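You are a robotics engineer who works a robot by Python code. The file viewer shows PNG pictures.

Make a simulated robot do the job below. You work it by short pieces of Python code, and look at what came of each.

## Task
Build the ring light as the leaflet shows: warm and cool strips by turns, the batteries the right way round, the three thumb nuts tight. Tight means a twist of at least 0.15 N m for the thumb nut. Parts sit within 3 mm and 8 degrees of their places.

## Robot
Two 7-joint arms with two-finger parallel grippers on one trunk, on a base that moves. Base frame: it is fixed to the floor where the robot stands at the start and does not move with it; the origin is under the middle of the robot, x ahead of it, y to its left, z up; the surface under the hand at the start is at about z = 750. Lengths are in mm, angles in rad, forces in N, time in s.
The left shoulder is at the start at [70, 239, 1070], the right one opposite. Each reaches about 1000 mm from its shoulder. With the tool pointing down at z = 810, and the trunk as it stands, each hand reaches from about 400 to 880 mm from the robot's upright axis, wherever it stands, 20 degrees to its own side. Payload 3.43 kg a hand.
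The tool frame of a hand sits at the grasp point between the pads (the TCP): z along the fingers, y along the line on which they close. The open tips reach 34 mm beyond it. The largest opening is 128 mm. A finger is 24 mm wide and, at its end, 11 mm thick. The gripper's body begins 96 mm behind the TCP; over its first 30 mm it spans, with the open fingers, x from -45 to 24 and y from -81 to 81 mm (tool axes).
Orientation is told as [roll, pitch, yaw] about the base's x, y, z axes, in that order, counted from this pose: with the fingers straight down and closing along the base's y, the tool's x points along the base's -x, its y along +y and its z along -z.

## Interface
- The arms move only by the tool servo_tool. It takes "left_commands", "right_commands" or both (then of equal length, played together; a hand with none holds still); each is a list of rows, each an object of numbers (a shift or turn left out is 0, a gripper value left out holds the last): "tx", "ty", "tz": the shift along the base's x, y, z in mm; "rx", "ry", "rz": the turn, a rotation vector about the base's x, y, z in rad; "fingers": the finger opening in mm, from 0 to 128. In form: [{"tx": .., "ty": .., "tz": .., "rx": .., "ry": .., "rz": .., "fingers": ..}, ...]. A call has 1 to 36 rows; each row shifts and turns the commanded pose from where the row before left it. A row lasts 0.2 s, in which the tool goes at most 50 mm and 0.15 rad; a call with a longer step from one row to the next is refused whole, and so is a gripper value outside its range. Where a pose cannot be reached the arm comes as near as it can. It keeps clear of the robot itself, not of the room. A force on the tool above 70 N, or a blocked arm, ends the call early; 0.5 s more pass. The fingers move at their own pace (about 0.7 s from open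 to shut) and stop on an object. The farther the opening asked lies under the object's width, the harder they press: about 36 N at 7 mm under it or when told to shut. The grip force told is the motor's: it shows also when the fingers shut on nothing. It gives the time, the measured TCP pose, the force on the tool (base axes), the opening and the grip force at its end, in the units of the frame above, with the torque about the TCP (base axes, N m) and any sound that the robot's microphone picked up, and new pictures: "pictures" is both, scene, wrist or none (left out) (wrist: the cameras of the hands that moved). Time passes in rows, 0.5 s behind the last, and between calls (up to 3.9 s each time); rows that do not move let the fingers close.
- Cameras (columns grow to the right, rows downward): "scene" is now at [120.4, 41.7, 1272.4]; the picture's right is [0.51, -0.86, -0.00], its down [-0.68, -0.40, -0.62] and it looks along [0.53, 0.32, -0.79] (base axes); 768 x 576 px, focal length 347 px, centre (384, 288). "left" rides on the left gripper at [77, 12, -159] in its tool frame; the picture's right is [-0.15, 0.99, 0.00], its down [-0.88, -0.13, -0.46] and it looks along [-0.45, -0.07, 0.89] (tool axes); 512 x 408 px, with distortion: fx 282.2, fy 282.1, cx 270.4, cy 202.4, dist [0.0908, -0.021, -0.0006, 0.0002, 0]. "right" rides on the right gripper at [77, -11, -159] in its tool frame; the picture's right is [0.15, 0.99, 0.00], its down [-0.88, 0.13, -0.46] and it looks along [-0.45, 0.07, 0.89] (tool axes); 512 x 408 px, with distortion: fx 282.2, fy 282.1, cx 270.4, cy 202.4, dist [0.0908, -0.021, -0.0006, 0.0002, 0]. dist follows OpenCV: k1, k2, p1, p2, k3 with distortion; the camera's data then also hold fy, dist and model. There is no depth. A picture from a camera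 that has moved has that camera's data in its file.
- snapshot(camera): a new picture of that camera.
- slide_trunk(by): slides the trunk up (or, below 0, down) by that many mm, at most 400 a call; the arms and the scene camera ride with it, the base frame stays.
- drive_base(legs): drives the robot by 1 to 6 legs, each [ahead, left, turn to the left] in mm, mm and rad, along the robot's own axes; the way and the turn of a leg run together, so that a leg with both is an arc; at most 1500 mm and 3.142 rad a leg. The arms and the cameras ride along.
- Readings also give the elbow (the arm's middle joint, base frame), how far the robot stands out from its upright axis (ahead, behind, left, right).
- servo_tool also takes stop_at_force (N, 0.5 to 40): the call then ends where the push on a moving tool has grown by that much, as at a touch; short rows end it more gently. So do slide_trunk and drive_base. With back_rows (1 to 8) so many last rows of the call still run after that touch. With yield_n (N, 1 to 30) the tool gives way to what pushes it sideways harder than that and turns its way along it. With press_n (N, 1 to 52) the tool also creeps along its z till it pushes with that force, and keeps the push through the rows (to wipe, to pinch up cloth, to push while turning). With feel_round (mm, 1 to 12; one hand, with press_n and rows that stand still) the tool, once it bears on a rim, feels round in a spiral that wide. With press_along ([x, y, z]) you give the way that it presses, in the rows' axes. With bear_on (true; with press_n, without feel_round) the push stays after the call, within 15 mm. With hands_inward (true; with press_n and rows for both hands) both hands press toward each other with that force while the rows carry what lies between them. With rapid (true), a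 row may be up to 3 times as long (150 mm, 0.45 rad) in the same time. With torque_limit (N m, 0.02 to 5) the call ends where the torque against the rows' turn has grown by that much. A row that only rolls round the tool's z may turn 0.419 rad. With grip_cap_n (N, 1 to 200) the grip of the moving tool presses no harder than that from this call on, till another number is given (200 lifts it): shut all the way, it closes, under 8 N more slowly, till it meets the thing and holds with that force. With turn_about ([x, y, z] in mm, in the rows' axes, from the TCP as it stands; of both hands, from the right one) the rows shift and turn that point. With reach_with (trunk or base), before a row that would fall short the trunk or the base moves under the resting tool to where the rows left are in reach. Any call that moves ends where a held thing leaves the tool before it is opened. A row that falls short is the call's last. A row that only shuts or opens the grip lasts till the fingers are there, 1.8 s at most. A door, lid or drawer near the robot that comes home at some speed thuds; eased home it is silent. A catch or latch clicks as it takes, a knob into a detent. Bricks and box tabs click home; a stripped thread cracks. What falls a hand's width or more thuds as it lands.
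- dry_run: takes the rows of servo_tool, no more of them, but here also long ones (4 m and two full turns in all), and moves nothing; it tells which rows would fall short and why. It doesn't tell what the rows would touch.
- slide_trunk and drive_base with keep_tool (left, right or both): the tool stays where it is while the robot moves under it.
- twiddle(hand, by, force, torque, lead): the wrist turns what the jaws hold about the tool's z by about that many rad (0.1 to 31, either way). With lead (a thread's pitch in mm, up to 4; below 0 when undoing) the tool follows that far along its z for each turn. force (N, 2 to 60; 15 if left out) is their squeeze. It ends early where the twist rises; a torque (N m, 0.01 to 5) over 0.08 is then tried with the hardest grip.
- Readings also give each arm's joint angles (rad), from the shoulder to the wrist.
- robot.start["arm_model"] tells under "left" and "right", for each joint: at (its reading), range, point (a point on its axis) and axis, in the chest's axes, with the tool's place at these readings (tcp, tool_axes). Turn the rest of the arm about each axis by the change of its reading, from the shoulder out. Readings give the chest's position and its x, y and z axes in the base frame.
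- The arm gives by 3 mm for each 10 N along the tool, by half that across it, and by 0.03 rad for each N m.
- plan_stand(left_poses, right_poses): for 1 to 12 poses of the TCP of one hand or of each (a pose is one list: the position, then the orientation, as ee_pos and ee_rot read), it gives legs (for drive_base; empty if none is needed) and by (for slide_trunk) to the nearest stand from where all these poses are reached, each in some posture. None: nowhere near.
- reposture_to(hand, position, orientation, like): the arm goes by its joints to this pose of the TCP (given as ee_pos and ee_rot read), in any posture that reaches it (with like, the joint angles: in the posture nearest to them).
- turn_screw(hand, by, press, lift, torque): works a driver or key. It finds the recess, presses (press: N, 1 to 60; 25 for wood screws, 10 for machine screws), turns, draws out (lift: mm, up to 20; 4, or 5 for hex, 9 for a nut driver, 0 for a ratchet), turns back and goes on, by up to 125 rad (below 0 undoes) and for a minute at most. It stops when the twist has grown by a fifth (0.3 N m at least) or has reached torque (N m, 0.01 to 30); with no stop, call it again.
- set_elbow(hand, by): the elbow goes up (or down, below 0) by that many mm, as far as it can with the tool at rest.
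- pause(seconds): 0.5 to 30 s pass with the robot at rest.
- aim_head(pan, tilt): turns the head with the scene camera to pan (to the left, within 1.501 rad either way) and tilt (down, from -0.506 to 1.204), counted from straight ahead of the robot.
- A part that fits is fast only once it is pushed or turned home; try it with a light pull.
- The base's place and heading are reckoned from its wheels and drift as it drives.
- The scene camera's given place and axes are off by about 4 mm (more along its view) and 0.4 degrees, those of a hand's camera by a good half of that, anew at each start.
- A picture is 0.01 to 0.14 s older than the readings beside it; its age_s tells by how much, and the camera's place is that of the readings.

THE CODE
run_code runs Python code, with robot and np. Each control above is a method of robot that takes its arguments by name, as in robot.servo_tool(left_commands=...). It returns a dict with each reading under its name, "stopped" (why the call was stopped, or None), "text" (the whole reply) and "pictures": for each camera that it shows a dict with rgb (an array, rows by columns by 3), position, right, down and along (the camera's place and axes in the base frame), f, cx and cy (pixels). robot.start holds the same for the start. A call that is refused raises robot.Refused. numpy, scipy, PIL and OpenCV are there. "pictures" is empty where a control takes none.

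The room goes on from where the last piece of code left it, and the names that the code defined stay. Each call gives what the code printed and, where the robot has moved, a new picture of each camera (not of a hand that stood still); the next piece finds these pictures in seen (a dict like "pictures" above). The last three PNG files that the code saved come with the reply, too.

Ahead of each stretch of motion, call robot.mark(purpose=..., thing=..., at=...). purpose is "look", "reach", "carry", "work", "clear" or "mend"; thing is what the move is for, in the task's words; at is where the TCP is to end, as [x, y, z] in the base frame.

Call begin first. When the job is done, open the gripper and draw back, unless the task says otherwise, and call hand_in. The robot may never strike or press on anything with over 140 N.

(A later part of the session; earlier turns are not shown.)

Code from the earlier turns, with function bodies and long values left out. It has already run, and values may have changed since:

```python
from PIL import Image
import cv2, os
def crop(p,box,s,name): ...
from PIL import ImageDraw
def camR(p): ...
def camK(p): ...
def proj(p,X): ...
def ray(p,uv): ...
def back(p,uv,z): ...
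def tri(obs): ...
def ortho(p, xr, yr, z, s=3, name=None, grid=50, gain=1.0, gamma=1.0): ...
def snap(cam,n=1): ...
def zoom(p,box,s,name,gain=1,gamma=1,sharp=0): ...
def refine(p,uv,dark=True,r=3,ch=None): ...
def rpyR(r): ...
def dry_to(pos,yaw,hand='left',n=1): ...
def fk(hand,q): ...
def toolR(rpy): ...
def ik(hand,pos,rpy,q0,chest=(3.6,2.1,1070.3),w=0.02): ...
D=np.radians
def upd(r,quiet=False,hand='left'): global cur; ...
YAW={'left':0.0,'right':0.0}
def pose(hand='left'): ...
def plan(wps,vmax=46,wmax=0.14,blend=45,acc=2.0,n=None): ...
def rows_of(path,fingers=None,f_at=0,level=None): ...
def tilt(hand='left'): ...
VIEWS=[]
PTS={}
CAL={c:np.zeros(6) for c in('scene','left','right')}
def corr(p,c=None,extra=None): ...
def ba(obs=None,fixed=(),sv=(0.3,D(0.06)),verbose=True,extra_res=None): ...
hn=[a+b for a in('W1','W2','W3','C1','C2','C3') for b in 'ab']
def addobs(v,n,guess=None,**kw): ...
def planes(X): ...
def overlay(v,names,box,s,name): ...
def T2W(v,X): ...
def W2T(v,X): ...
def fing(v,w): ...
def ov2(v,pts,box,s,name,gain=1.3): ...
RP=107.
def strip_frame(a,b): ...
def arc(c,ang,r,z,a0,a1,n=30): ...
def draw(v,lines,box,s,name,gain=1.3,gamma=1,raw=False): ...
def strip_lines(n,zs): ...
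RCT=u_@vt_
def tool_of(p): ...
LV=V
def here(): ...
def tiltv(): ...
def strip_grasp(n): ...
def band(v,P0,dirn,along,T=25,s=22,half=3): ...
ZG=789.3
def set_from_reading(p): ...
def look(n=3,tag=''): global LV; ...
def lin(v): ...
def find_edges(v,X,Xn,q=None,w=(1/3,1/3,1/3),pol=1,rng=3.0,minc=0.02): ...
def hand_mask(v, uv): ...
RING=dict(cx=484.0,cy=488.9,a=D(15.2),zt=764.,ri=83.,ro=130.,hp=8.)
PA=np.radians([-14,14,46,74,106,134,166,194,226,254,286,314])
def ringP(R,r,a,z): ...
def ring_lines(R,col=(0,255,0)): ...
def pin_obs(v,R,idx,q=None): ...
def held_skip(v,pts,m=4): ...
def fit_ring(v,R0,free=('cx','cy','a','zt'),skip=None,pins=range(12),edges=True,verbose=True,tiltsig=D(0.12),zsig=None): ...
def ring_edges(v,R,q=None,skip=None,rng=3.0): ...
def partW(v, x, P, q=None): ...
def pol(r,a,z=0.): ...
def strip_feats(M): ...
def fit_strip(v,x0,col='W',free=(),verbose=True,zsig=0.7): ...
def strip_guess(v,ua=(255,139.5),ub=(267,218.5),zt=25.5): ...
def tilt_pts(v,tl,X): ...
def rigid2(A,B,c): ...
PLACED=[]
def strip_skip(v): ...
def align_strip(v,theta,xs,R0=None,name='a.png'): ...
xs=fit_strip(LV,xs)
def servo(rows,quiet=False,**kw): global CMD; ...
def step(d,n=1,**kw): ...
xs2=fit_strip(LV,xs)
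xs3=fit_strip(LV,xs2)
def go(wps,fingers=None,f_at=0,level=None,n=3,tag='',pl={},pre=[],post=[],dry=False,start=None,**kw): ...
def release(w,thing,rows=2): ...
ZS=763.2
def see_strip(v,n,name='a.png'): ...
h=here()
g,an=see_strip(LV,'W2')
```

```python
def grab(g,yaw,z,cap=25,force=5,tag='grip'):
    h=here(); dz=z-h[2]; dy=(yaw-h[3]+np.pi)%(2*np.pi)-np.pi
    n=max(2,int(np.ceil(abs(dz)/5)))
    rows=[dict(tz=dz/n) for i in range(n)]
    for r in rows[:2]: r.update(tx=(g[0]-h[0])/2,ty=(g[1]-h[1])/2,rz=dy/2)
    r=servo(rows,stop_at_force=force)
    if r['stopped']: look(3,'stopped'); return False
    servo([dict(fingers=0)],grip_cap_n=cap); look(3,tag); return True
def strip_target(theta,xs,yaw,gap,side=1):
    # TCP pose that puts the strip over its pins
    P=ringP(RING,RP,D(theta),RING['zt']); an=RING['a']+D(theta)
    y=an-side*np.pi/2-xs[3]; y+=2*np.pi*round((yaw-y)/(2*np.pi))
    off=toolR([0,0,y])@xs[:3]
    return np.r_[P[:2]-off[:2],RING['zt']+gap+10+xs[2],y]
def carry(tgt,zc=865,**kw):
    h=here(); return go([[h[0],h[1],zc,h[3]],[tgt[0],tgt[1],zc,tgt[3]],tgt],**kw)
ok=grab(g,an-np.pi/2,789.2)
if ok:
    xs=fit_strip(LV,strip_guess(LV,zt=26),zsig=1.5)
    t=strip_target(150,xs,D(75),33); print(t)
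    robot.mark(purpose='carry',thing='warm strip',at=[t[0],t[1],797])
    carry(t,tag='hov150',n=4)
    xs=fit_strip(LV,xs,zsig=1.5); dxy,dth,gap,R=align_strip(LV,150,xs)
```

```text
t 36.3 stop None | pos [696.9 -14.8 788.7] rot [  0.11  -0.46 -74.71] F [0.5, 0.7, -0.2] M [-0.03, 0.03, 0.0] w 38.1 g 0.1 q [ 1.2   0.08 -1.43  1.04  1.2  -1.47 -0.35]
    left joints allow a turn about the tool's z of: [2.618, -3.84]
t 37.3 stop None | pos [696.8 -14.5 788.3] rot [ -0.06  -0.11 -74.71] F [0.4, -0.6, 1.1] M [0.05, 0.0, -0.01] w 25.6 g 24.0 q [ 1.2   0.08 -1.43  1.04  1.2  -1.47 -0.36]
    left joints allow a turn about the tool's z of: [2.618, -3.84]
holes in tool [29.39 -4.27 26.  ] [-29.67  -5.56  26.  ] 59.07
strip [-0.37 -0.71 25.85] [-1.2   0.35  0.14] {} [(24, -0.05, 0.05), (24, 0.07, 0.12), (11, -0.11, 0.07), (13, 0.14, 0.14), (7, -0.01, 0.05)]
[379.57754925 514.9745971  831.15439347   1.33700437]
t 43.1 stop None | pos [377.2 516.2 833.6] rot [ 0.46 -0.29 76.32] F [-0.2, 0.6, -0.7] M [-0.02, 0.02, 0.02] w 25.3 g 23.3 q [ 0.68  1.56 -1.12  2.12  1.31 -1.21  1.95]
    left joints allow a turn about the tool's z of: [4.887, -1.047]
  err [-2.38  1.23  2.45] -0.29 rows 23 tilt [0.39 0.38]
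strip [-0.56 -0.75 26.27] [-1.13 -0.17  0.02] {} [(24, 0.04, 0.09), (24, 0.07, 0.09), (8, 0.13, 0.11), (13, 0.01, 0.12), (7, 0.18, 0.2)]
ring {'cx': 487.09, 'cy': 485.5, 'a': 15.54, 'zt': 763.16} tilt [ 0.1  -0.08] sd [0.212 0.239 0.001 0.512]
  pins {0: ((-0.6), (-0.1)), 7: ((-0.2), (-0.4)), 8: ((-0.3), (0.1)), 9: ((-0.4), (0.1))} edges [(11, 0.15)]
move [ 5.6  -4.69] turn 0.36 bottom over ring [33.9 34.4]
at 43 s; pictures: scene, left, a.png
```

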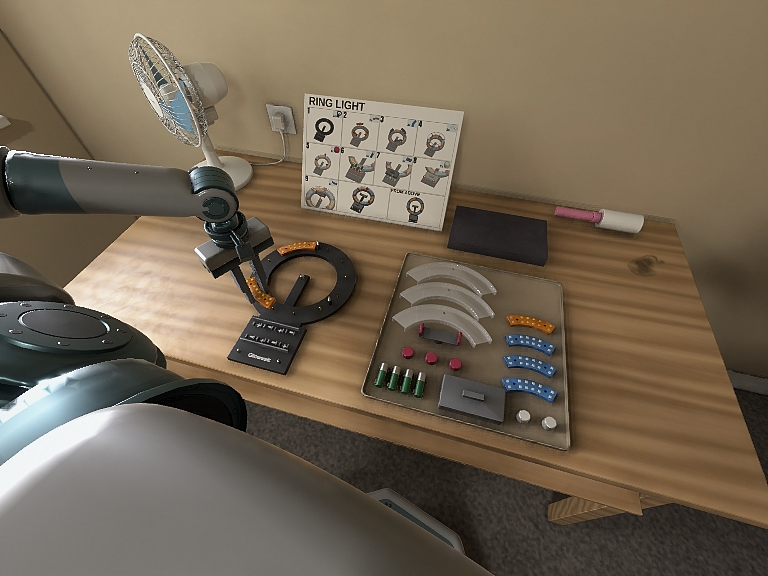

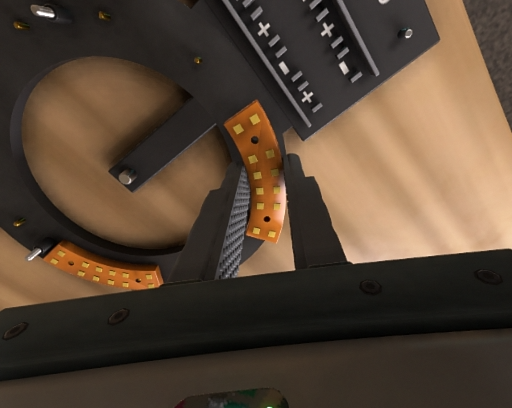

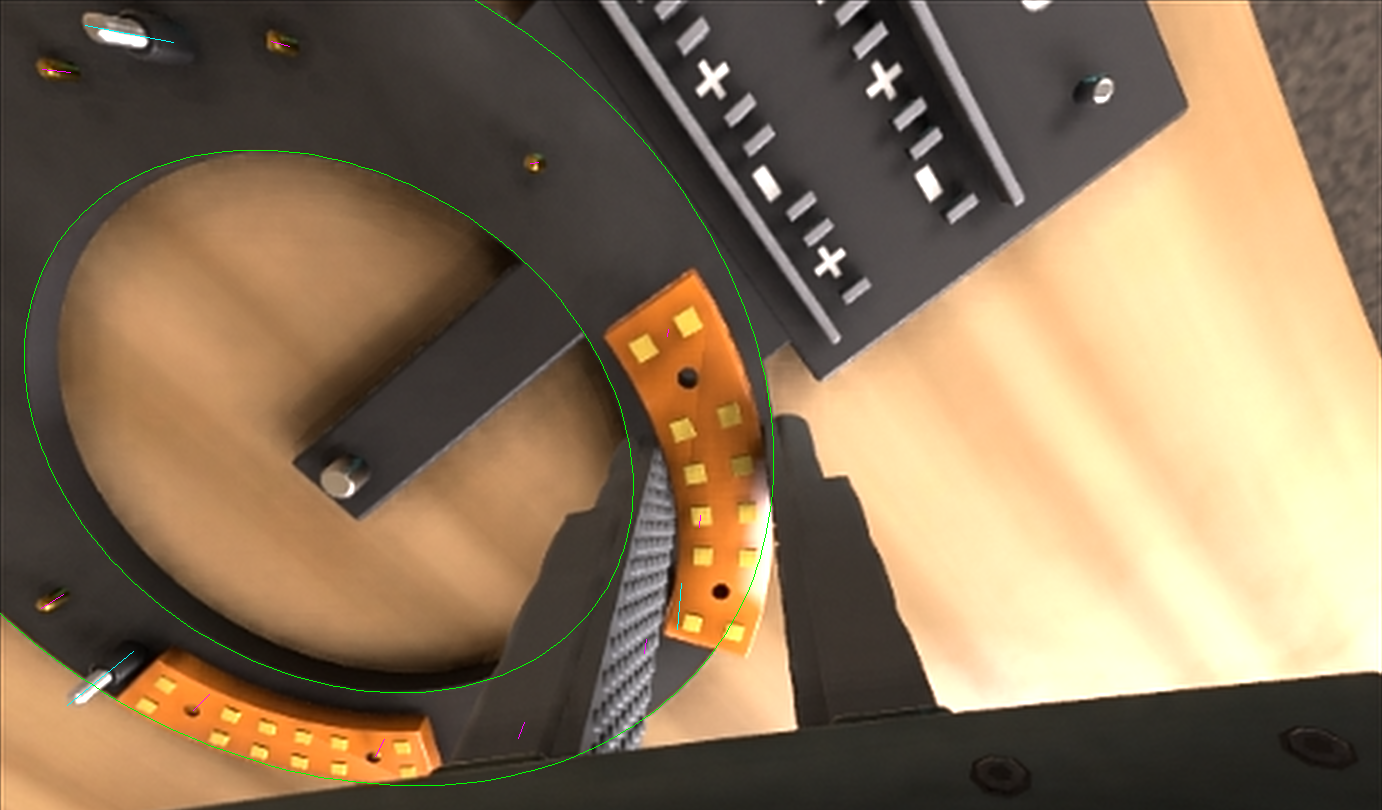

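```python
old=LV
look(4,'hov150b'); print(old['ctcp'][0].round(1),np.degrees(old['ctcp'][1]).round(2),LV['ctcp'][0].round(1),np.degrees(LV['ctcp'][1]).round(2),LV['age_s'],old['age_s'])
xs=fit_strip(LV,xs,zsig=1.5); dxy,dth,gap,R=align_strip(LV,150,xs,R0=R)
H150=LV
```

```text
[377.8 516.3 831.7] [ 0.41 -0.32 76.27] [377.8 516.3 831.7] [ 0.41 -0.32 76.27] 0.019 0.019
strip [-0.6  -0.77 26.41] [-1.12 -0.24  0.04] {} [(24, 0.04, 0.09), (24, 0.07, 0.09), (9, -0.01, 0.49), (13, 0.02, 0.11), (7, 0.17, 0.17)]
ring {'cx': 487.13, 'cy': 485.5, 'a': 15.53, 'zt': 763.35} tilt [ 0.09 -0.12] sd [0.218 0.231 0.001 0.468]
  pins {0: ((-0.6), (-0.1)), 7: ((-0.1), (-0.4)), 8: ((-0.2), (0.1)), 9: ((-0.3), (0.1))} edges [(11, 0.06)]
move [ 5.58 -4.71] turn 0.34 bottom over ring [33.5 34.1]
at 43 s; pictures: a.png
```

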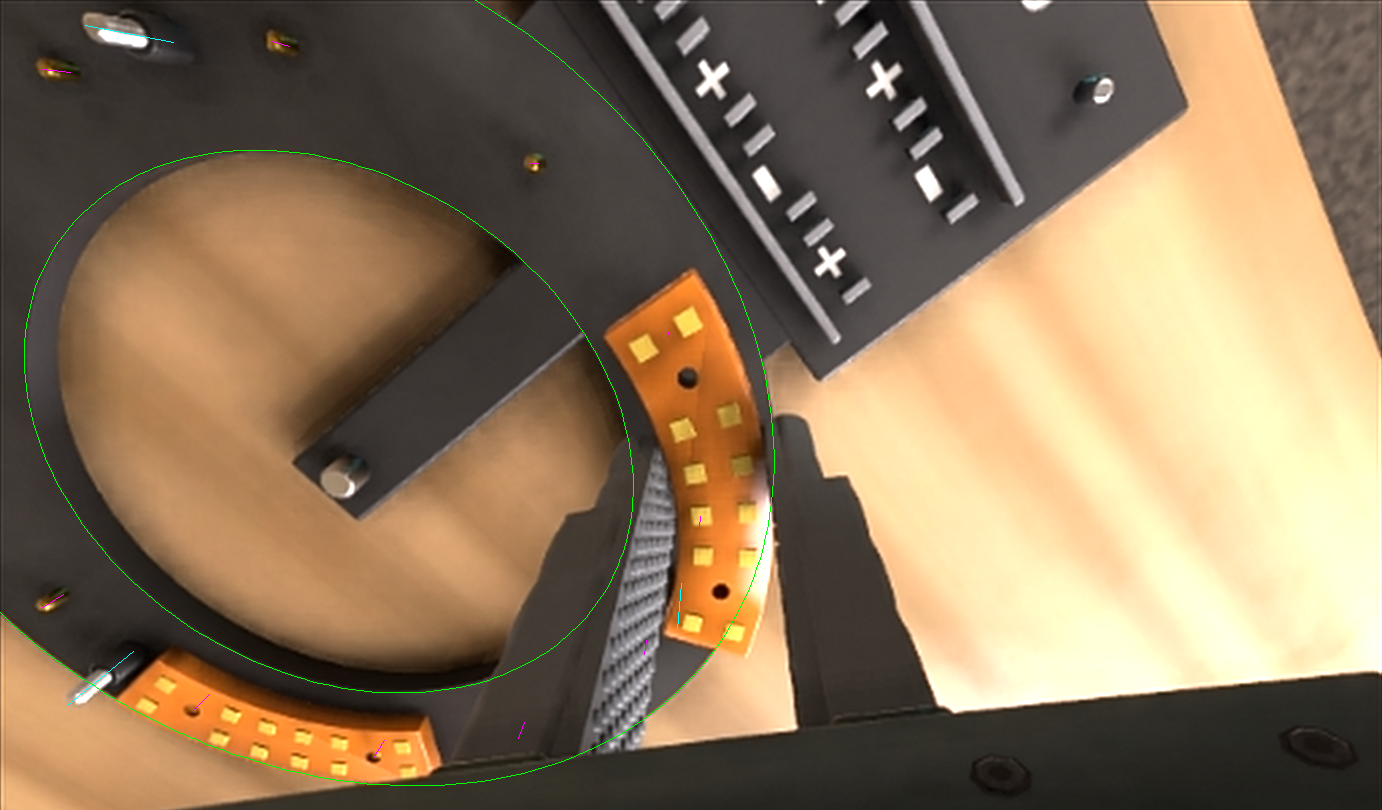

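```python
def lower(dxy,dth,dz,tag='',n=4,vmax=12):
    h=here()
    return go([[h[0]+dxy[0],h[1]+dxy[1],h[2]+dz*0.45,h[3]+dth],[h[0]+dxy[0],h[1]+dxy[1],h[2]+dz,h[3]+dth]],n=n,tag=tag,pl=dict(vmax=vmax,blend=6),post=[dict(tz=0)])
lower(dxy,dth,-(gap-11.5),'low150')
xs=fit_strip(LV,xs,zsig=1.5); dxy,dth,gap,R=align_strip(LV,150,xs,R0=R)
```

```text
t 44.5 stop None | pos [384.2 513.1 807.6] rot [ 0.06  0.11 76.78] F [0.1, 0.4, -0.7] M [-0.02, 0.02, -0.01] w 25.3 g 23.7 q [ 0.65  1.51 -1.14  2.08  1.27 -1.18  1.96]
    left joints allow a turn about the tool's z of: [4.887, -1.047]
  err [ 1.42  1.61 -3.68] 0.12 rows 6 tilt [-0.1   0.08]
strip [-0.59 -0.76 26.38] [-1.21 -0.11  0.2 ] {} [(24, 0.04, 0.1), (24, 0.07, 0.09), (12, -0.39, 0.61), (13, 0.09, 0.1), (7, 0.06, 0.16)]
ring {'cx': 487.58, 'cy': 485.56, 'a': 15.36, 'zt': 761.45} tilt [-0.  -0.1] sd [0.205 0.163 0.002 0.463]
  pins {7: ((-0.1), (-0.0)), 8: ((0.1), (0.0))} edges [(11, 0.03)]
move [-1.07 -0.84] turn -0.21 bottom over ring [9.8 9.8]
at 44 s; pictures: scene, left, a.png
```

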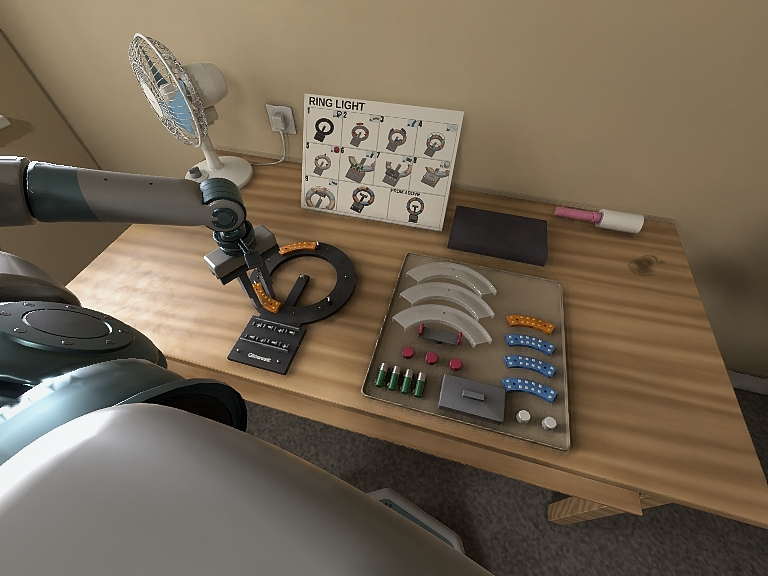

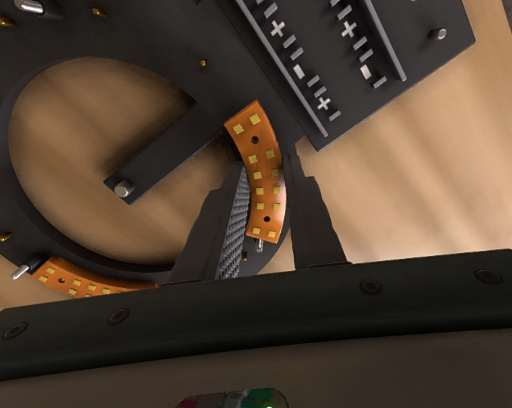

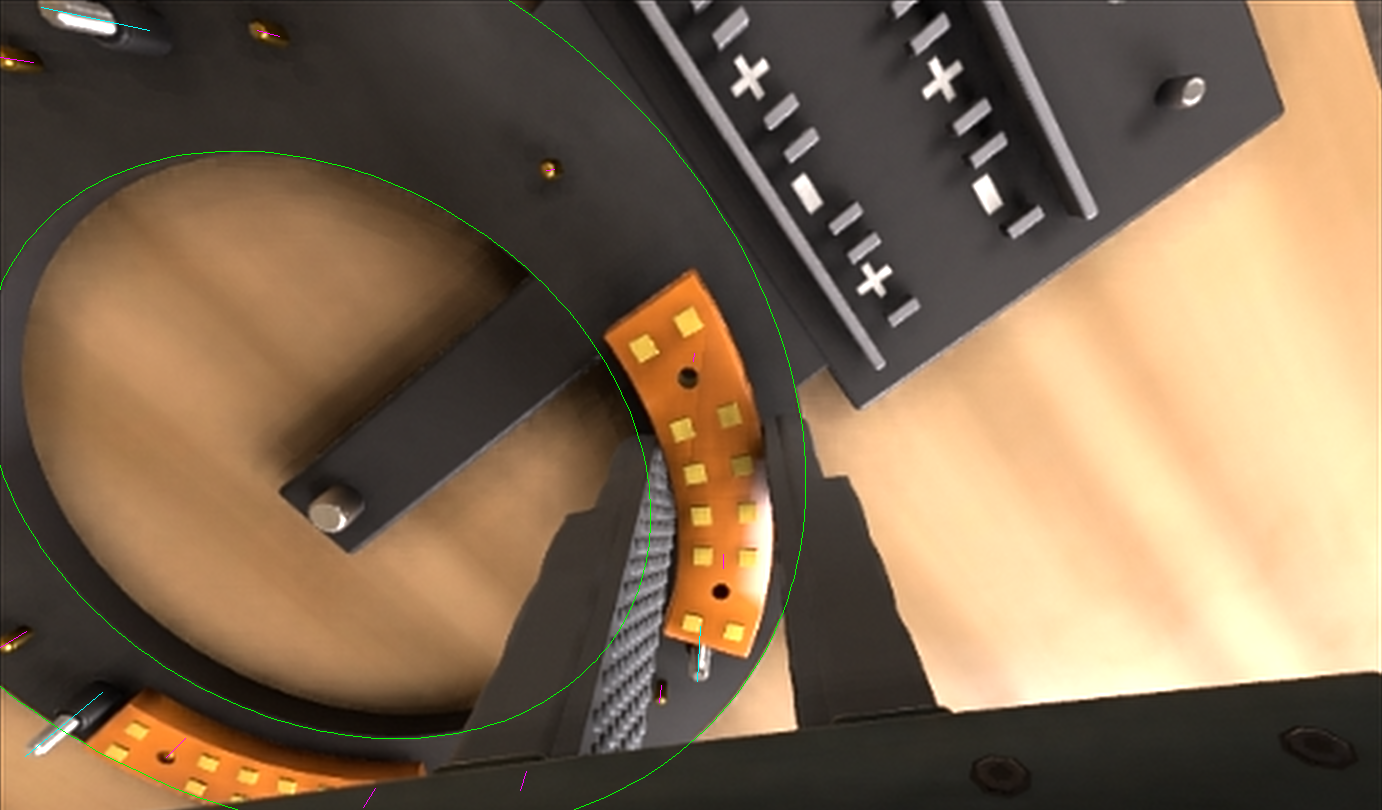

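```python
def insert(dxy,dth,depth,force=7,tag='in',stepmm=3.):
    n=int(np.ceil(depth/stepmm))
    r=servo([dict(tx=dxy[0],ty=dxy[1],rz=dth,tz=0)]+[dict(tz=-depth/n)]*n,stop_at_force=force); look(3,tag); return r
insert(dxy,dth,gap+8)
xs2=fit_strip(LV,xs); dxy,dth,gap,R=align_strip(LV,150,xs2,R0=R)
zoom(LV,(215,90,305,275),5,'b.png',gain=1.2)
```

```text
t 46.5 stop stopped in row 7 (left hand): the force on the tool changed by as much as was asked; the commanded pose now lies on the row's line, as far along as the tool got | pos [382.3 511.9 797. ] rot [ 0.06 -0.17 76.83] F [1.0, 2.3, -0.8] M [0.09, -0.02, 0.01] w 25.3 g 23.4 q [ 0.63  1.5  -1.15  2.08  1.25 -1.16  1.97]
    left joints allow a turn about the tool's z of: [4.887, -1.047] | stopped in row 7 (left hand): the force on the tool changed by as much as was asked; the commanded pose now lies on the row's line, as far along as the tool got
strip [-0.52 -0.68 25.88] [-1.38  0.06  0.16] {} [(24, -0.09, 0.11), (24, -0.14, 0.14), (11, -0.44, 0.56), (13, 0.12, 0.06), (7, -0.01, 0.07)]
ring {'cx': 486.34, 'cy': 486.07, 'a': 15.5, 'zt': 762.19} tilt [0.01 0.01] sd [0.172 0.143 0.002 0.376]
  pins {7: ((-0.1), (-0.0)), 8: ((-0.1), (0.0))} edges [(8, 0.07)]
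move [-0.34  0.51] turn 0.05 bottom over ring [-1.1 -1. ]
at 47 s; pictures: scene, left, a.png, b.png
```

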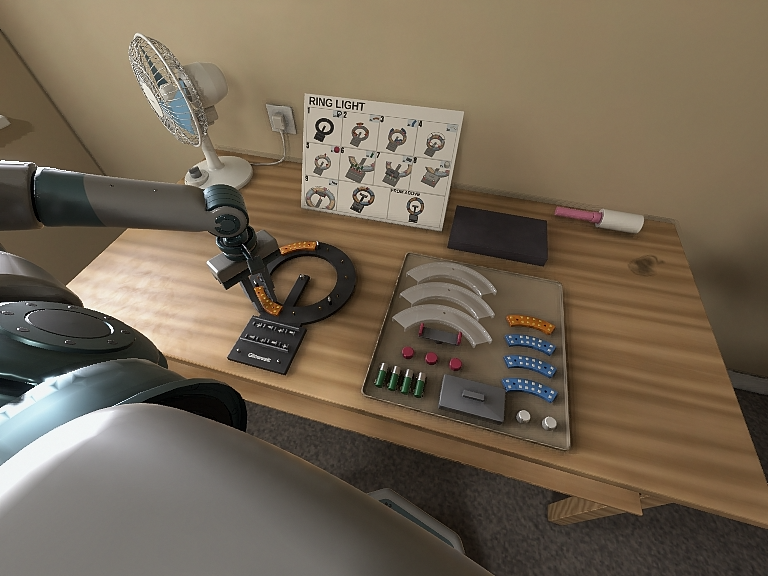

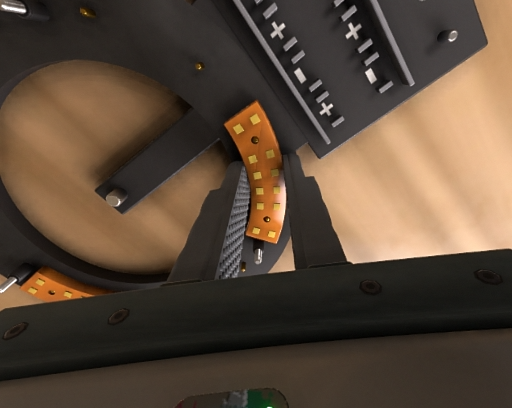

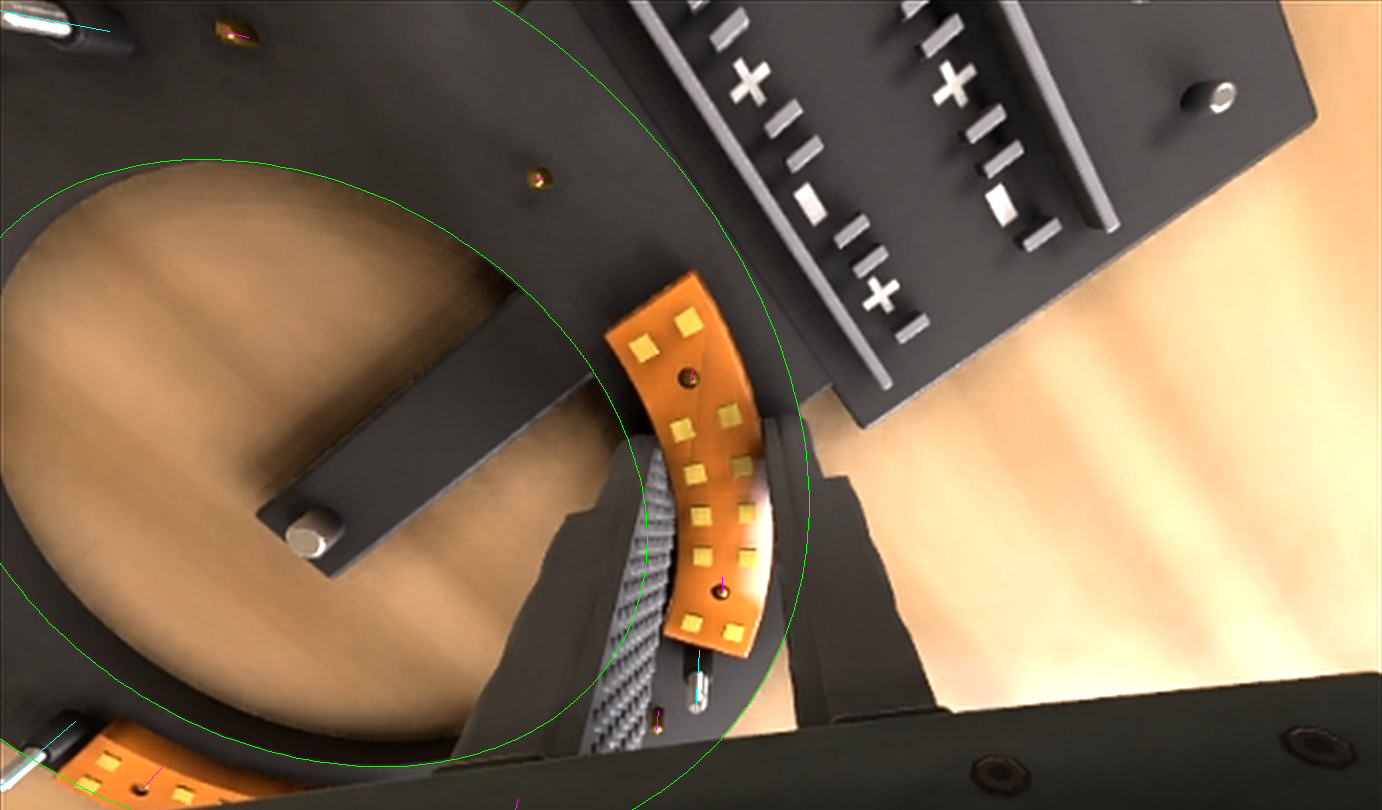

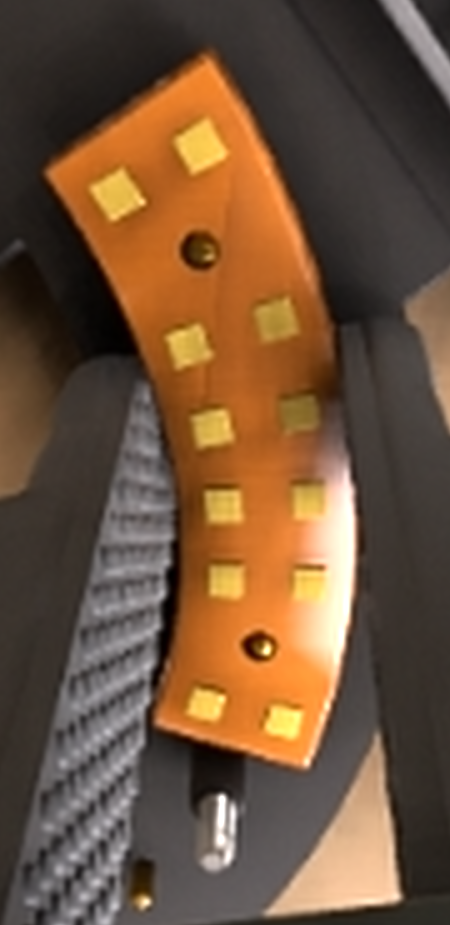

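```python
h=here()
for n,y in(('W3',105.5),('C1',105.5),('C1',98),('C3',-254.5)):
    g,an=strip_grasp(n)
    rows=[dict(tz=63.),dict(tx=g[0]-h[0],ty=g[1]-h[1],rz=(D(y)-h[3])/2),dict(rz=(D(y)-h[3])/2),dict(tz=-71.)]
    print(n,y,robot.dry_run(left_commands=[{k:float(v) for k,v in r.items()} for r in rows])['text'])
```

```text
W3 105.5 every row is in reach
C1 105.5 every row is in reach
C1 98 every row is in reach
C3 -254.5 every row is in reach
at 47 s; pictures: scene
```

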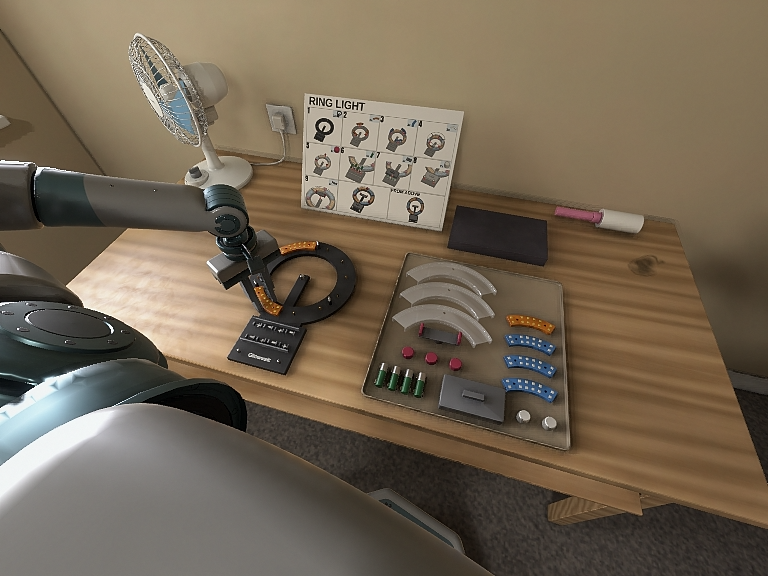

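```python
PLACED.append(150)
SIDE=1
_look=look
def look(n=3,tag=''):
    p=_look(n,tag); p['side']=SIDE; return p
def strip_guess(v,col='W',zt=26.):
    q=corr(v); out=[]; sg=v.get('side',1); x=np.array([0,-1,zt,D(-1.2),0,0]); ch=[.8,.2,0] if col=='W' else [0,.3,.7]
    for a in(16,-16):
        u=proj(q,partW(v,x,pol(RP,D(a*sg)))); u=refine(v,refine(v,u,r=7,ch=ch),r=6,ch=ch)
        d=ray(q,u)[0]@toolR(v['rpy']); c=W2T(v,q['position']); out.append(c+d*(zt-c[2])/d[2])
    a,b=out; m=(a+b)/2; t=(a-b)/np.linalg.norm(a-b)
    print('holes in tool',a.round(2),b.round(2),np.linalg.norm(a-b).round(2))
    return np.r_[m[0],m[1]+sg*4.15,zt,-np.arctan2(t[1],t[0]),0,0]
def to_strip(n,side,thing):
    global SIDE
    SIDE=side; g,an=strip_grasp(n); g=g+[1.0,0.5]; h=here(); y=an-side*np.pi/2
    robot.mark(purpose='reach',thing=thing,at=[g[0],g[1],ZG])
    go([[h[0],h[1],860,h[3]],[*g,860,y],[*g,810,y]],tag='pre'+n,pl=dict(acc=2.5))
    g,an=see_strip(LV,n); print(g-here()[:2],np.degrees(an-side*np.pi/2-here()[3])); return g,an
release(38,'warm strip')
g,an=to_strip('W3',-1,'warm strip')
```

```text
t 52.1 stop None | pos [648.2 -27.1 810.7] rot [  0.29  -0.46 105.42] F [0.0, 0.5, -0.4] M [-0.01, 0.0, -0.01] w 38.7 g 0.1 q [ 1.07  0.1  -1.2   1.28  1.   -1.7   2.89]
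    left joints allow a turn about the tool's z of: [5.934, -0.524]
  err [0.11 0.29 0.7 ] -0.07 rows 18 tilt [0.37 0.4 ]
W3a [ 5.7 -2.8  0. ] W3b [ 5.5 -3.   0. ] chord 59.24
[ 4.50799624 -3.69779223] -0.0935832713834889
at 52 s; pictures: scene, left, a.png
```

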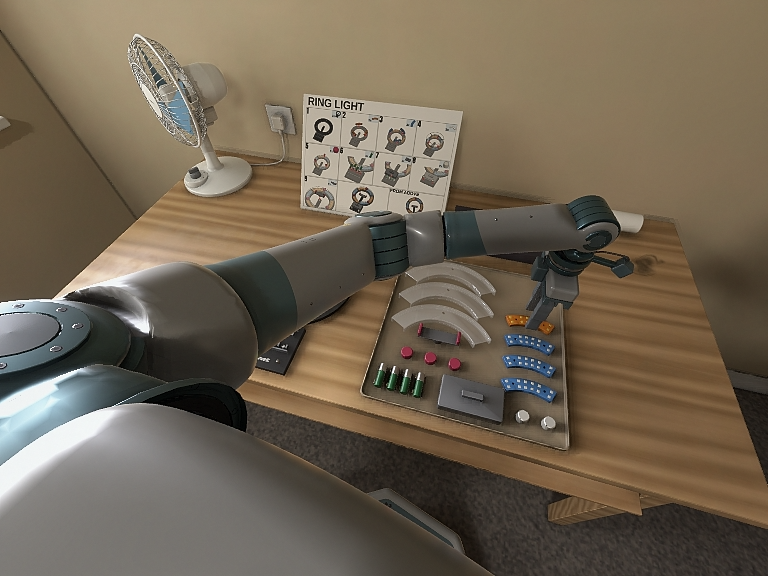

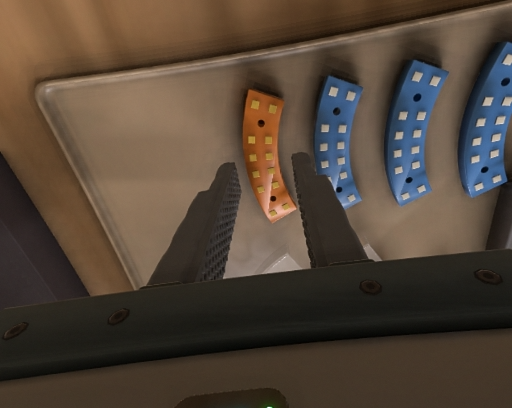

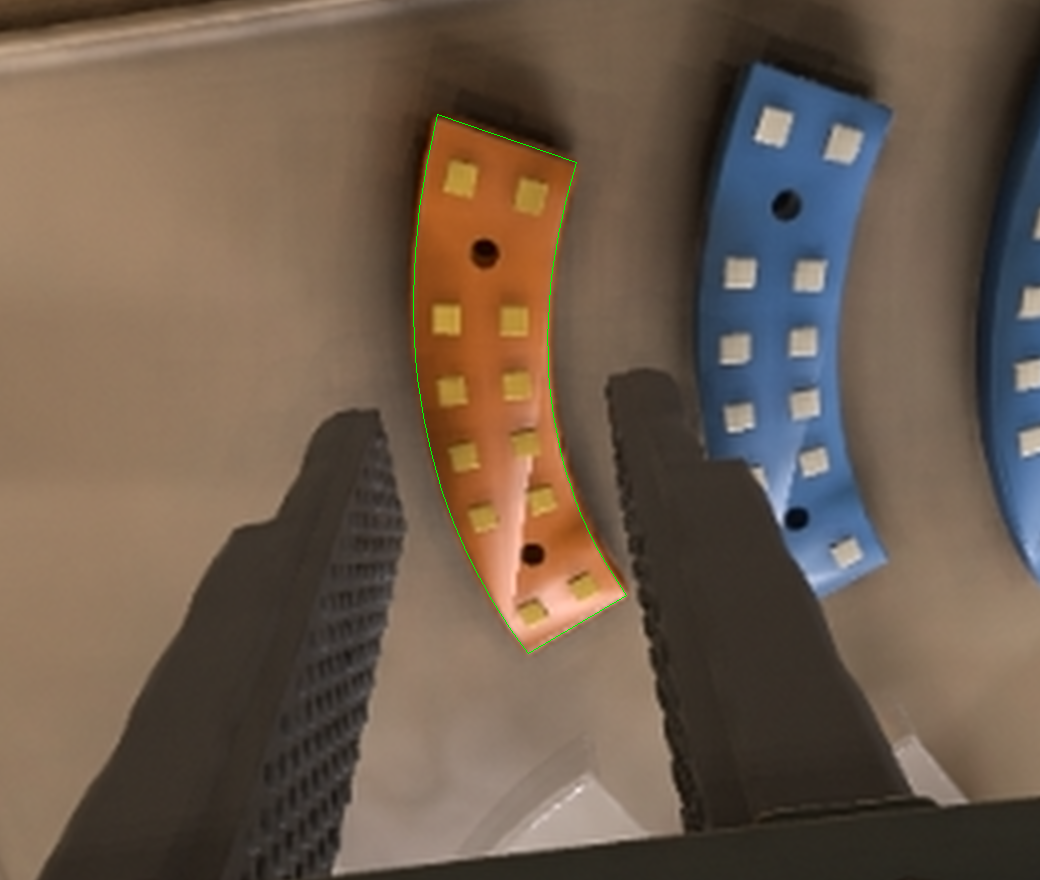

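```python
CAL['left'][:3]+=RCT@np.array([-2.4,1.4,0]); RING.update(cx=486.3,cy=488.1,zt=762.2,a=D(15.43))
for n in hn[2:]: PTS[n]=PTS[n]+[3.4,-1.0,0]
def strip_guess(v,col='W',zt=26.):
    q=corr(v); out=[]; sg=v.get('side',1); x=np.array([0,.4*sg,zt,D(-1.2),0,0]); ch=[.8,.2,0] if col=='W' else [0,.3,.7]
    for a in(16,-16):
        u=proj(q,partW(v,x,pol(RP,D(a*sg)))); u=refine(v,refine(v,u,r=7,ch=ch),r=6,ch=ch)
        d=ray(q,u)[0]@toolR(v['rpy']); c=W2T(v,q['position']); out.append(c+d*(zt-c[2])/d[2])
    a,b=out; m=(a+b)/2; t=(a-b)/np.linalg.norm(a-b)
    print('holes in tool',a.round(2),b.round(2),np.linalg.norm(a-b).round(2))
    return np.r_[m[0],m[1]+sg*4.15,zt,-np.arctan2(t[1],t[0]),0,0]
g,an=see_strip(LV,'W3'); print(g-here()[:2])
def pick_and_hover(g,an,theta,yaw,col,thing):
    global xs,dxy,dth,gap,R
    if not grab(g,an-SIDE*np.pi/2,789.2): return
    xs=fit_strip(LV,strip_guess(LV,col),col,zsig=1.5)
    t=strip_target(theta,xs,D(yaw),33,SIDE); print(t)
    robot.mark(purpose='carry',thing=thing,at=[t[0],t[1],797])
    carry(t,tag='hov%d'%theta,n=4,pl=dict(acc=2.5),post=[dict(tz=0)])
    xs=fit_strip(LV,xs,col,zsig=1.5); dxy,dth,gap,R=align_strip(LV,theta,xs)
pick_and_hover(g,an,270,15,'W','warm strip')
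```

```text
W3a [0.3 0.1 0. ] W3b [ 0.1 -0.   0. ] chord 59.24
[ 2.51909282 -1.74744673]
t 53.5 stop None | pos [649.5 -29.6 786.9] rot [  0.29  -0.46 105.42] F [0.0, 0.3, 2.4] M [0.06, -0.02, 0.0] w 38.7 g 0.0 q [ 1.05  0.08 -1.21  1.23  0.98 -1.66  2.86]
    left joints allow a turn about the tool's z of: [5.934, -0.698]
t 54.2 stop None | pos [649.6 -29.8 786.9] rot [ -0.06  -0.52 105.2 ] F [0.5, 0.9, 3.8] M [-0.05, -0.07, 0.0] w 25.7 g 23.9 q [ 1.05  0.08 -1.21  1.23  0.97 -1.66  2.86]
    left joints allow a turn about the tool's z of: [5.934, -0.698]
holes in tool [29.05  3.31 26.  ] [-30.25   3.42  26.  ] 59.3
strip [-0.63 -0.86 25.55] [ 0.09 -0.43  0.3 ] {} [(24, -0.07, 0.19), (24, 0.04, 0.09), (29, -0.21, 0.54), (12, 0.19, 0.12), (3, 0.2, 0.08)]
[513.93334143 385.62308903 830.75462023   0.26774758]
t 58.2 stop None | pos [512.5 386.7 833.2] rot [ 0.29 -0.29 15.3 ] F [-0.3, -0.2, -0.3] M [-0.02, 0.01, -0.04] w 25.7 g 24.1 q [ 0.98  1.11 -1.21  1.96  1.25 -1.5   1.09]
    left joints allow a turn about the tool's z of: [4.014, -1.92]
  err [-1.43  1.08  2.45] -0.04 rows 17 tilt [ 0.35 -0.2 ]
strip [-0.59 -0.73 25.24] [ 0.18 -0.73  0.22] {} [(24, 0.14, 0.18), (24, 0.02, 0.13), (29, -0.07, 0.12), (12, 0.28, 0.1), (3, -0.01, 0.0)]
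ring {'cx': 485.25, 'cy': 488.09, 'a': 15.23, 'zt': 762.2} tilt [-0.  0.] sd [0.095 0.174 0.002 0.7  ]
  pins {8: ((-0.0), (0.0))} edges []
move [ 0.11 -1.53] turn -0.25 bottom over ring [35.6 36. ]
at 58 s; pictures: scene, left, a.png
```

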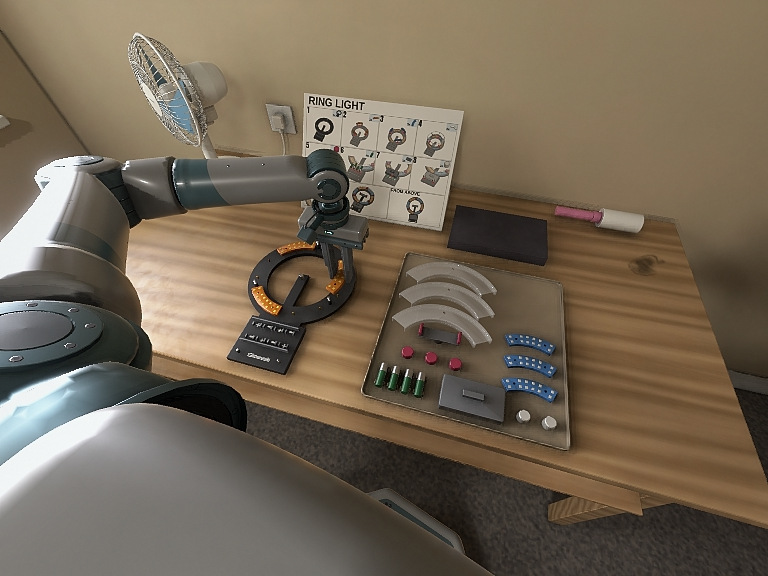

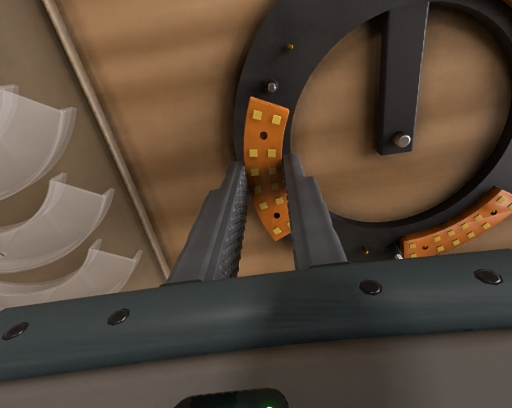

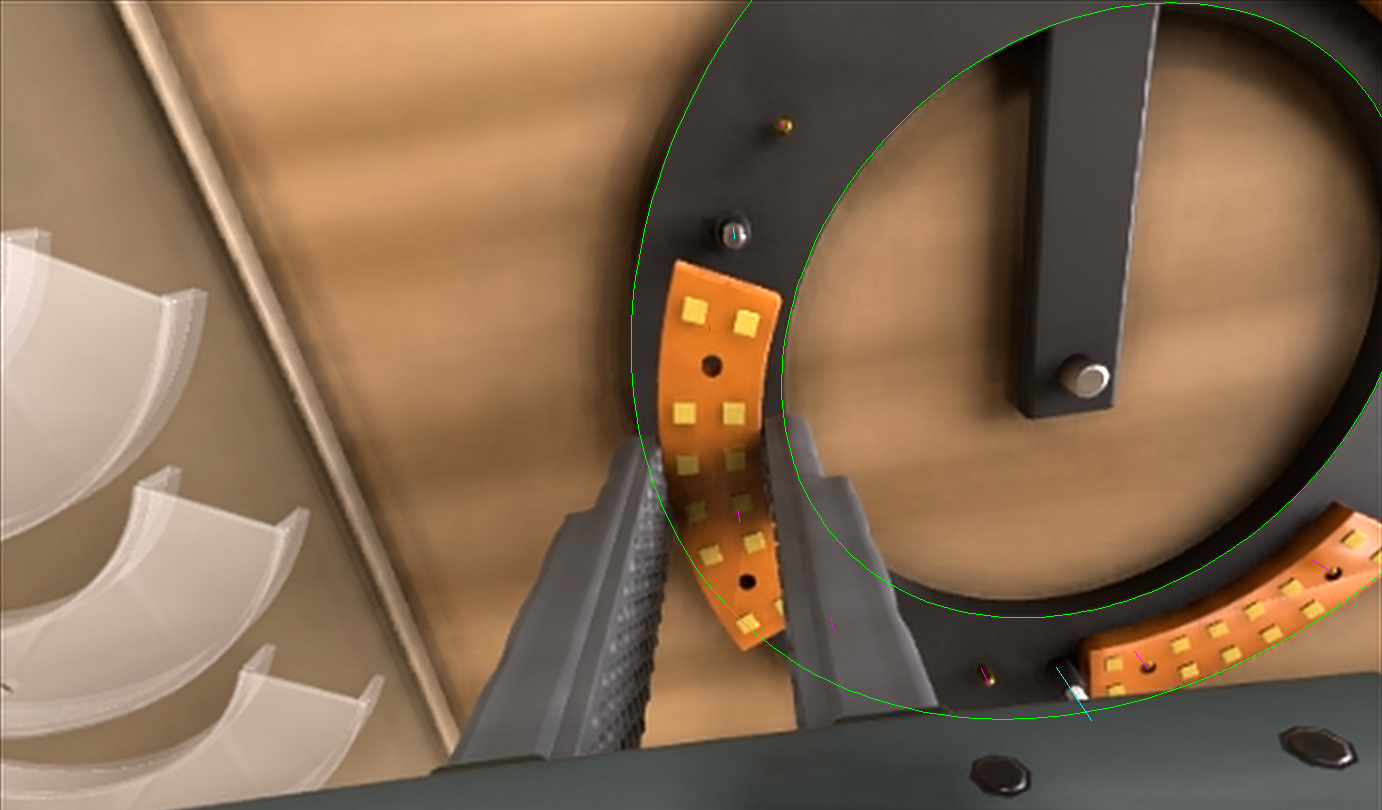

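```python
def hand_mask(v,uv):
    q=corr(v); w=v.get('w',128)/2; bad=uv[:,1]>(302-uv[:,0]*0.107)-4
    for s in(-1,1):
        c=np.array([[x,s*(w+t),z] for x in(-12,12) for t,z in((0,34),(12,34),(20,10),(30,-96),(0,-96))])
        hull=cv2.convexHull(proj(q,T2W(v,c)).astype(np.float32))
        bad|=np.array([cv2.pointPolygonTest(hull,(float(a),float(b)),True)>-2.5 for a,b in uv])
    return bad
def ring_edges(v,R,q=None,skip=None,rng=3.0):
    q=corr(v) if q is None else q; aa=np.radians(np.arange(0,360,2.)); out=[]
    for key,sg in(('ri',-1),('ro',1)):
        X=ringP(R,R[key],aa,R['zt']);Xn=ringP(R,R[key]+sg,aa,R['zt'])
        facing=((q['position']-X)*(Xn-X)).sum(1)
        u,n,ok=find_edges(v,X,Xn,q,w=(.7,.3,0),rng=rng,minc=0.02)
        ad=np.degrees(aa)
        ok&=(facing<-3)&~hand_mask(v,u)&(np.abs(ad-180)>(14 if key=='ri' else 40))
        if skip is not None: ok&=~skip(u)
        out.append((key,aa[ok],u[ok],n[ok]))
    return out
H270=LV
byt={v['tag']:v for v in VIEWS}
for tg,pl_,c0 in(('hov30',[],(0,0)),('low30c',[],(0,1)),('hov150b',[30],(0,0)),('low150',[30],(0,0)),('hov270',[30,150],(-1,0))):
    v=byt[tg]; sv_=PLACED[:]; PLACED[:]=pl_
    pins=[i for i in range(12) if not any(abs((np.degrees(PA[i])-t+180)%360-180)<20 for t in PLACED)]
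    R0=dict(RING);R0['cx']+=c0[0];R0['cy']+=c0[1]
    print(tg); Rr,q,tl=fit_ring(v,R0,('cx','cy','a','zt','ri'),skip=strip_skip(v),pins=pins,zsig=1.0); PLACED[:]=sv_
    v['R'],v['q']=Rr,q
ortho(byt['hov270']['q'],(400,560),(370,530),byt['hov270']['R']['zt'],6,'a.png',grid=20,gain=1.4)
```

```text
hov30
ring {'cx': 486.33, 'cy': 487.45, 'a': 15.46, 'zt': 762.16, 'ri': 85.0} tilt [-0.08  0.02] sd [0.183 0.149 0.001 0.36  0.   ]
  pins {3: ((-0.2), (-0.0)), 4: ((-0.0), (-0.1)), 5: ((-0.1), (0.1)), 8: ((0.2), (0.0)), 9: ((-0.1), (0.0))} edges [(34, 0.09)]
low30c
ring {'cx': 486.28, 'cy': 488.48, 'a': 15.34, 'zt': 762.51, 'ri': 85.0} tilt [-0.02 -0.01] sd [0.145 0.115 0.001 0.335 0.   ]
  pins {3: ((0.0), (-0.0)), 4: ((-0.2), (-0.0)), 9: ((0.1), (0.0))} edges [(22, 0.08)]
hov150b
ring {'cx': 486.3, 'cy': 488.15, 'a': 15.54, 'zt': 763.3, 'ri': 84.61} tilt [ 0.08 -0.1 ] sd [0.215 0.224 0.001 0.465 0.163]
  pins {0: ((-0.6), (-0.0)), 7: ((-0.2), (-0.4)), 8: ((-0.3), (0.1)), 9: ((-0.4), (0.1))} edges [(10, 0.1), (15, 0.09)]
low150
ring {'cx': 486.67, 'cy': 488.28, 'a': 15.41, 'zt': 761.28, 'ri': 84.47} tilt [ 0.01 -0.05] sd [0.136 0.13  0.001 0.325 0.17 ]
  pins {4: ((-0.0), (-0.1)), 7: ((-0.2), (-0.1)), 8: ((0.0), (0.1))} edges [(5, 0.02), (15, 0.1)]
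hov270
ring {'cx': 485.09, 'cy': 488.18, 'a': 15.33, 'zt': 762.21, 'ri': 84.51} tilt [-0. -0.] sd [0.414 0.286 0.004 0.984 0.183]
  pins {8: ((0.0), (-0.0))} edges [(21, 0.01)]
at 58 s; pictures: a.png
```

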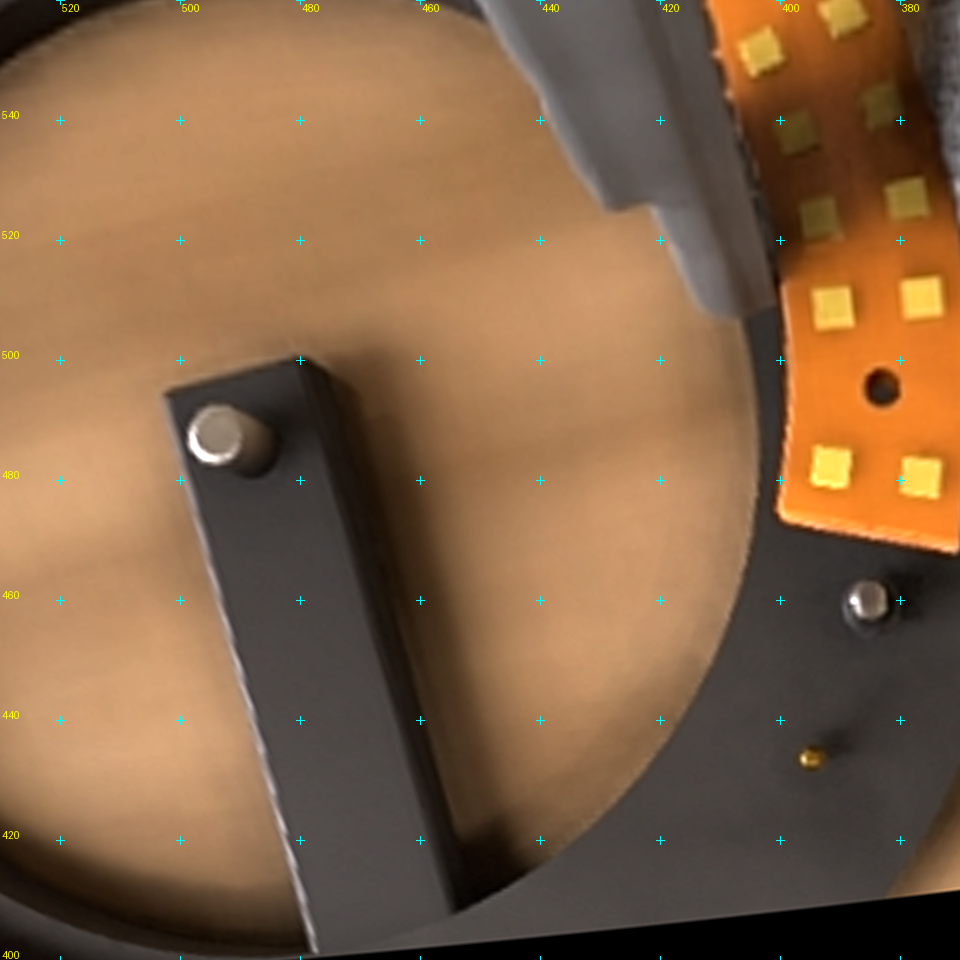

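```python
RING['ri']=84.55
v=H270;q=v['q'];Rr=v['R']
X=np.array([ringP(Rr,RP,PA[0],Rr['zt']+t) for t in(0,4,8.5)]);u=proj(q,X);print(u,hand_mask(v,u),strip_skip(v)(u),pin_obs(v,Rr,[0],q))
tiles=[]
for tg in('hov30','low30c','hov150b','low150','hov270'):
    v=byt[tg];u=proj(v['q'],[v['R']['cx'],v['R']['cy'],v['R']['zt']+14]); b=(int(u[0])-14,int(u[1])-14,int(u[0])+14,int(u[1])+14)
    I=zoom(v,b,10,None,gain=1.4);dr=ImageDraw.Draw(I)
    for hh,col in((14,(0,255,0)),):
        P=proj(v['q'],ringP(v['R'],4.6,np.linspace(0,6.3,40),v['R']['zt']+hh)); dr.line([tuple(x) for x in (P+.5-b[:2])*10],fill=col)
    tiles.append(np.array(I))
Image.fromarray(np.hstack(tiles)).save('a.png')
```

```text
[[363.29963732 247.10316035]
 [364.59577114 249.63823019]
 [366.09829002 252.57443324]] [ True  True  True] [False False False] {}
at 58 s; pictures: a.png
```

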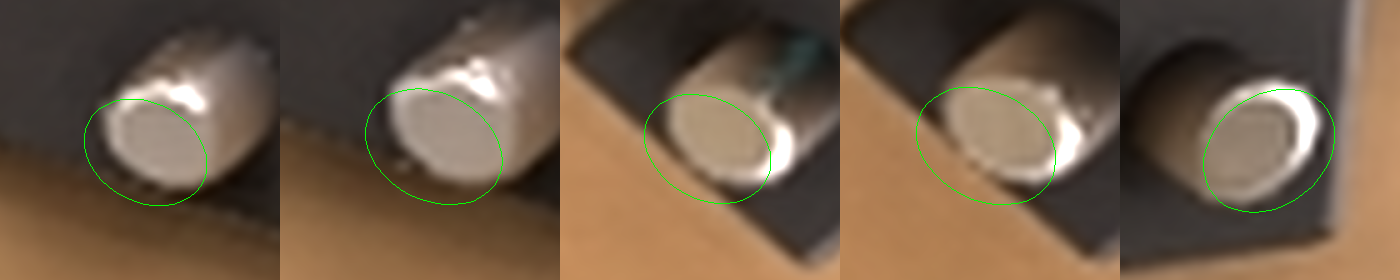

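```python
def hand_mask(v,uv):
    q=corr(v); w=v.get('w',128)/2; bad=uv[:,1]>(302-uv[:,0]*0.107)-4
    for s in(-1,1):
        c=np.array([[x,s*(w+t),z] for x in(-12,12) for t,z in((0,34),(12,34),(17,5),(19,-70),(0,-96))])
        hull=cv2.convexHull(proj(q,T2W(v,c)).astype(np.float32))
        bad|=np.array([cv2.pointPolygonTest(hull,(float(a),float(b)),True)>-2.5 for a,b in uv])
    return bad
yy,xx=np.mgrid[100:320:3,150:400:3];mk=hand_mask(LV,np.c_[xx.ravel(),yy.ravel()].astype(float))
im=LV['rgb'].copy();im[yy.ravel()[mk],xx.ravel()[mk]]=[255,0,0];Image.fromarray(im).resize((1024,816)).save('b.png')
dxy,dth,gap,R=align_strip(LV,270,xs)
```

```text
ring {'cx': 484.95, 'cy': 488.2, 'a': 15.42, 'zt': 762.68} tilt [-0.02  0.02] sd [0.173 0.177 0.001 0.611]
  pins {0: ((-0.3), (0.0)), 8: ((-0.0), (-0.0))} edges [(20, 0.0)]
move [ 0.15 -1.31] turn -0.07 bottom over ring [35.1 35.6]
at 58 s; pictures: b.png, a.png
```

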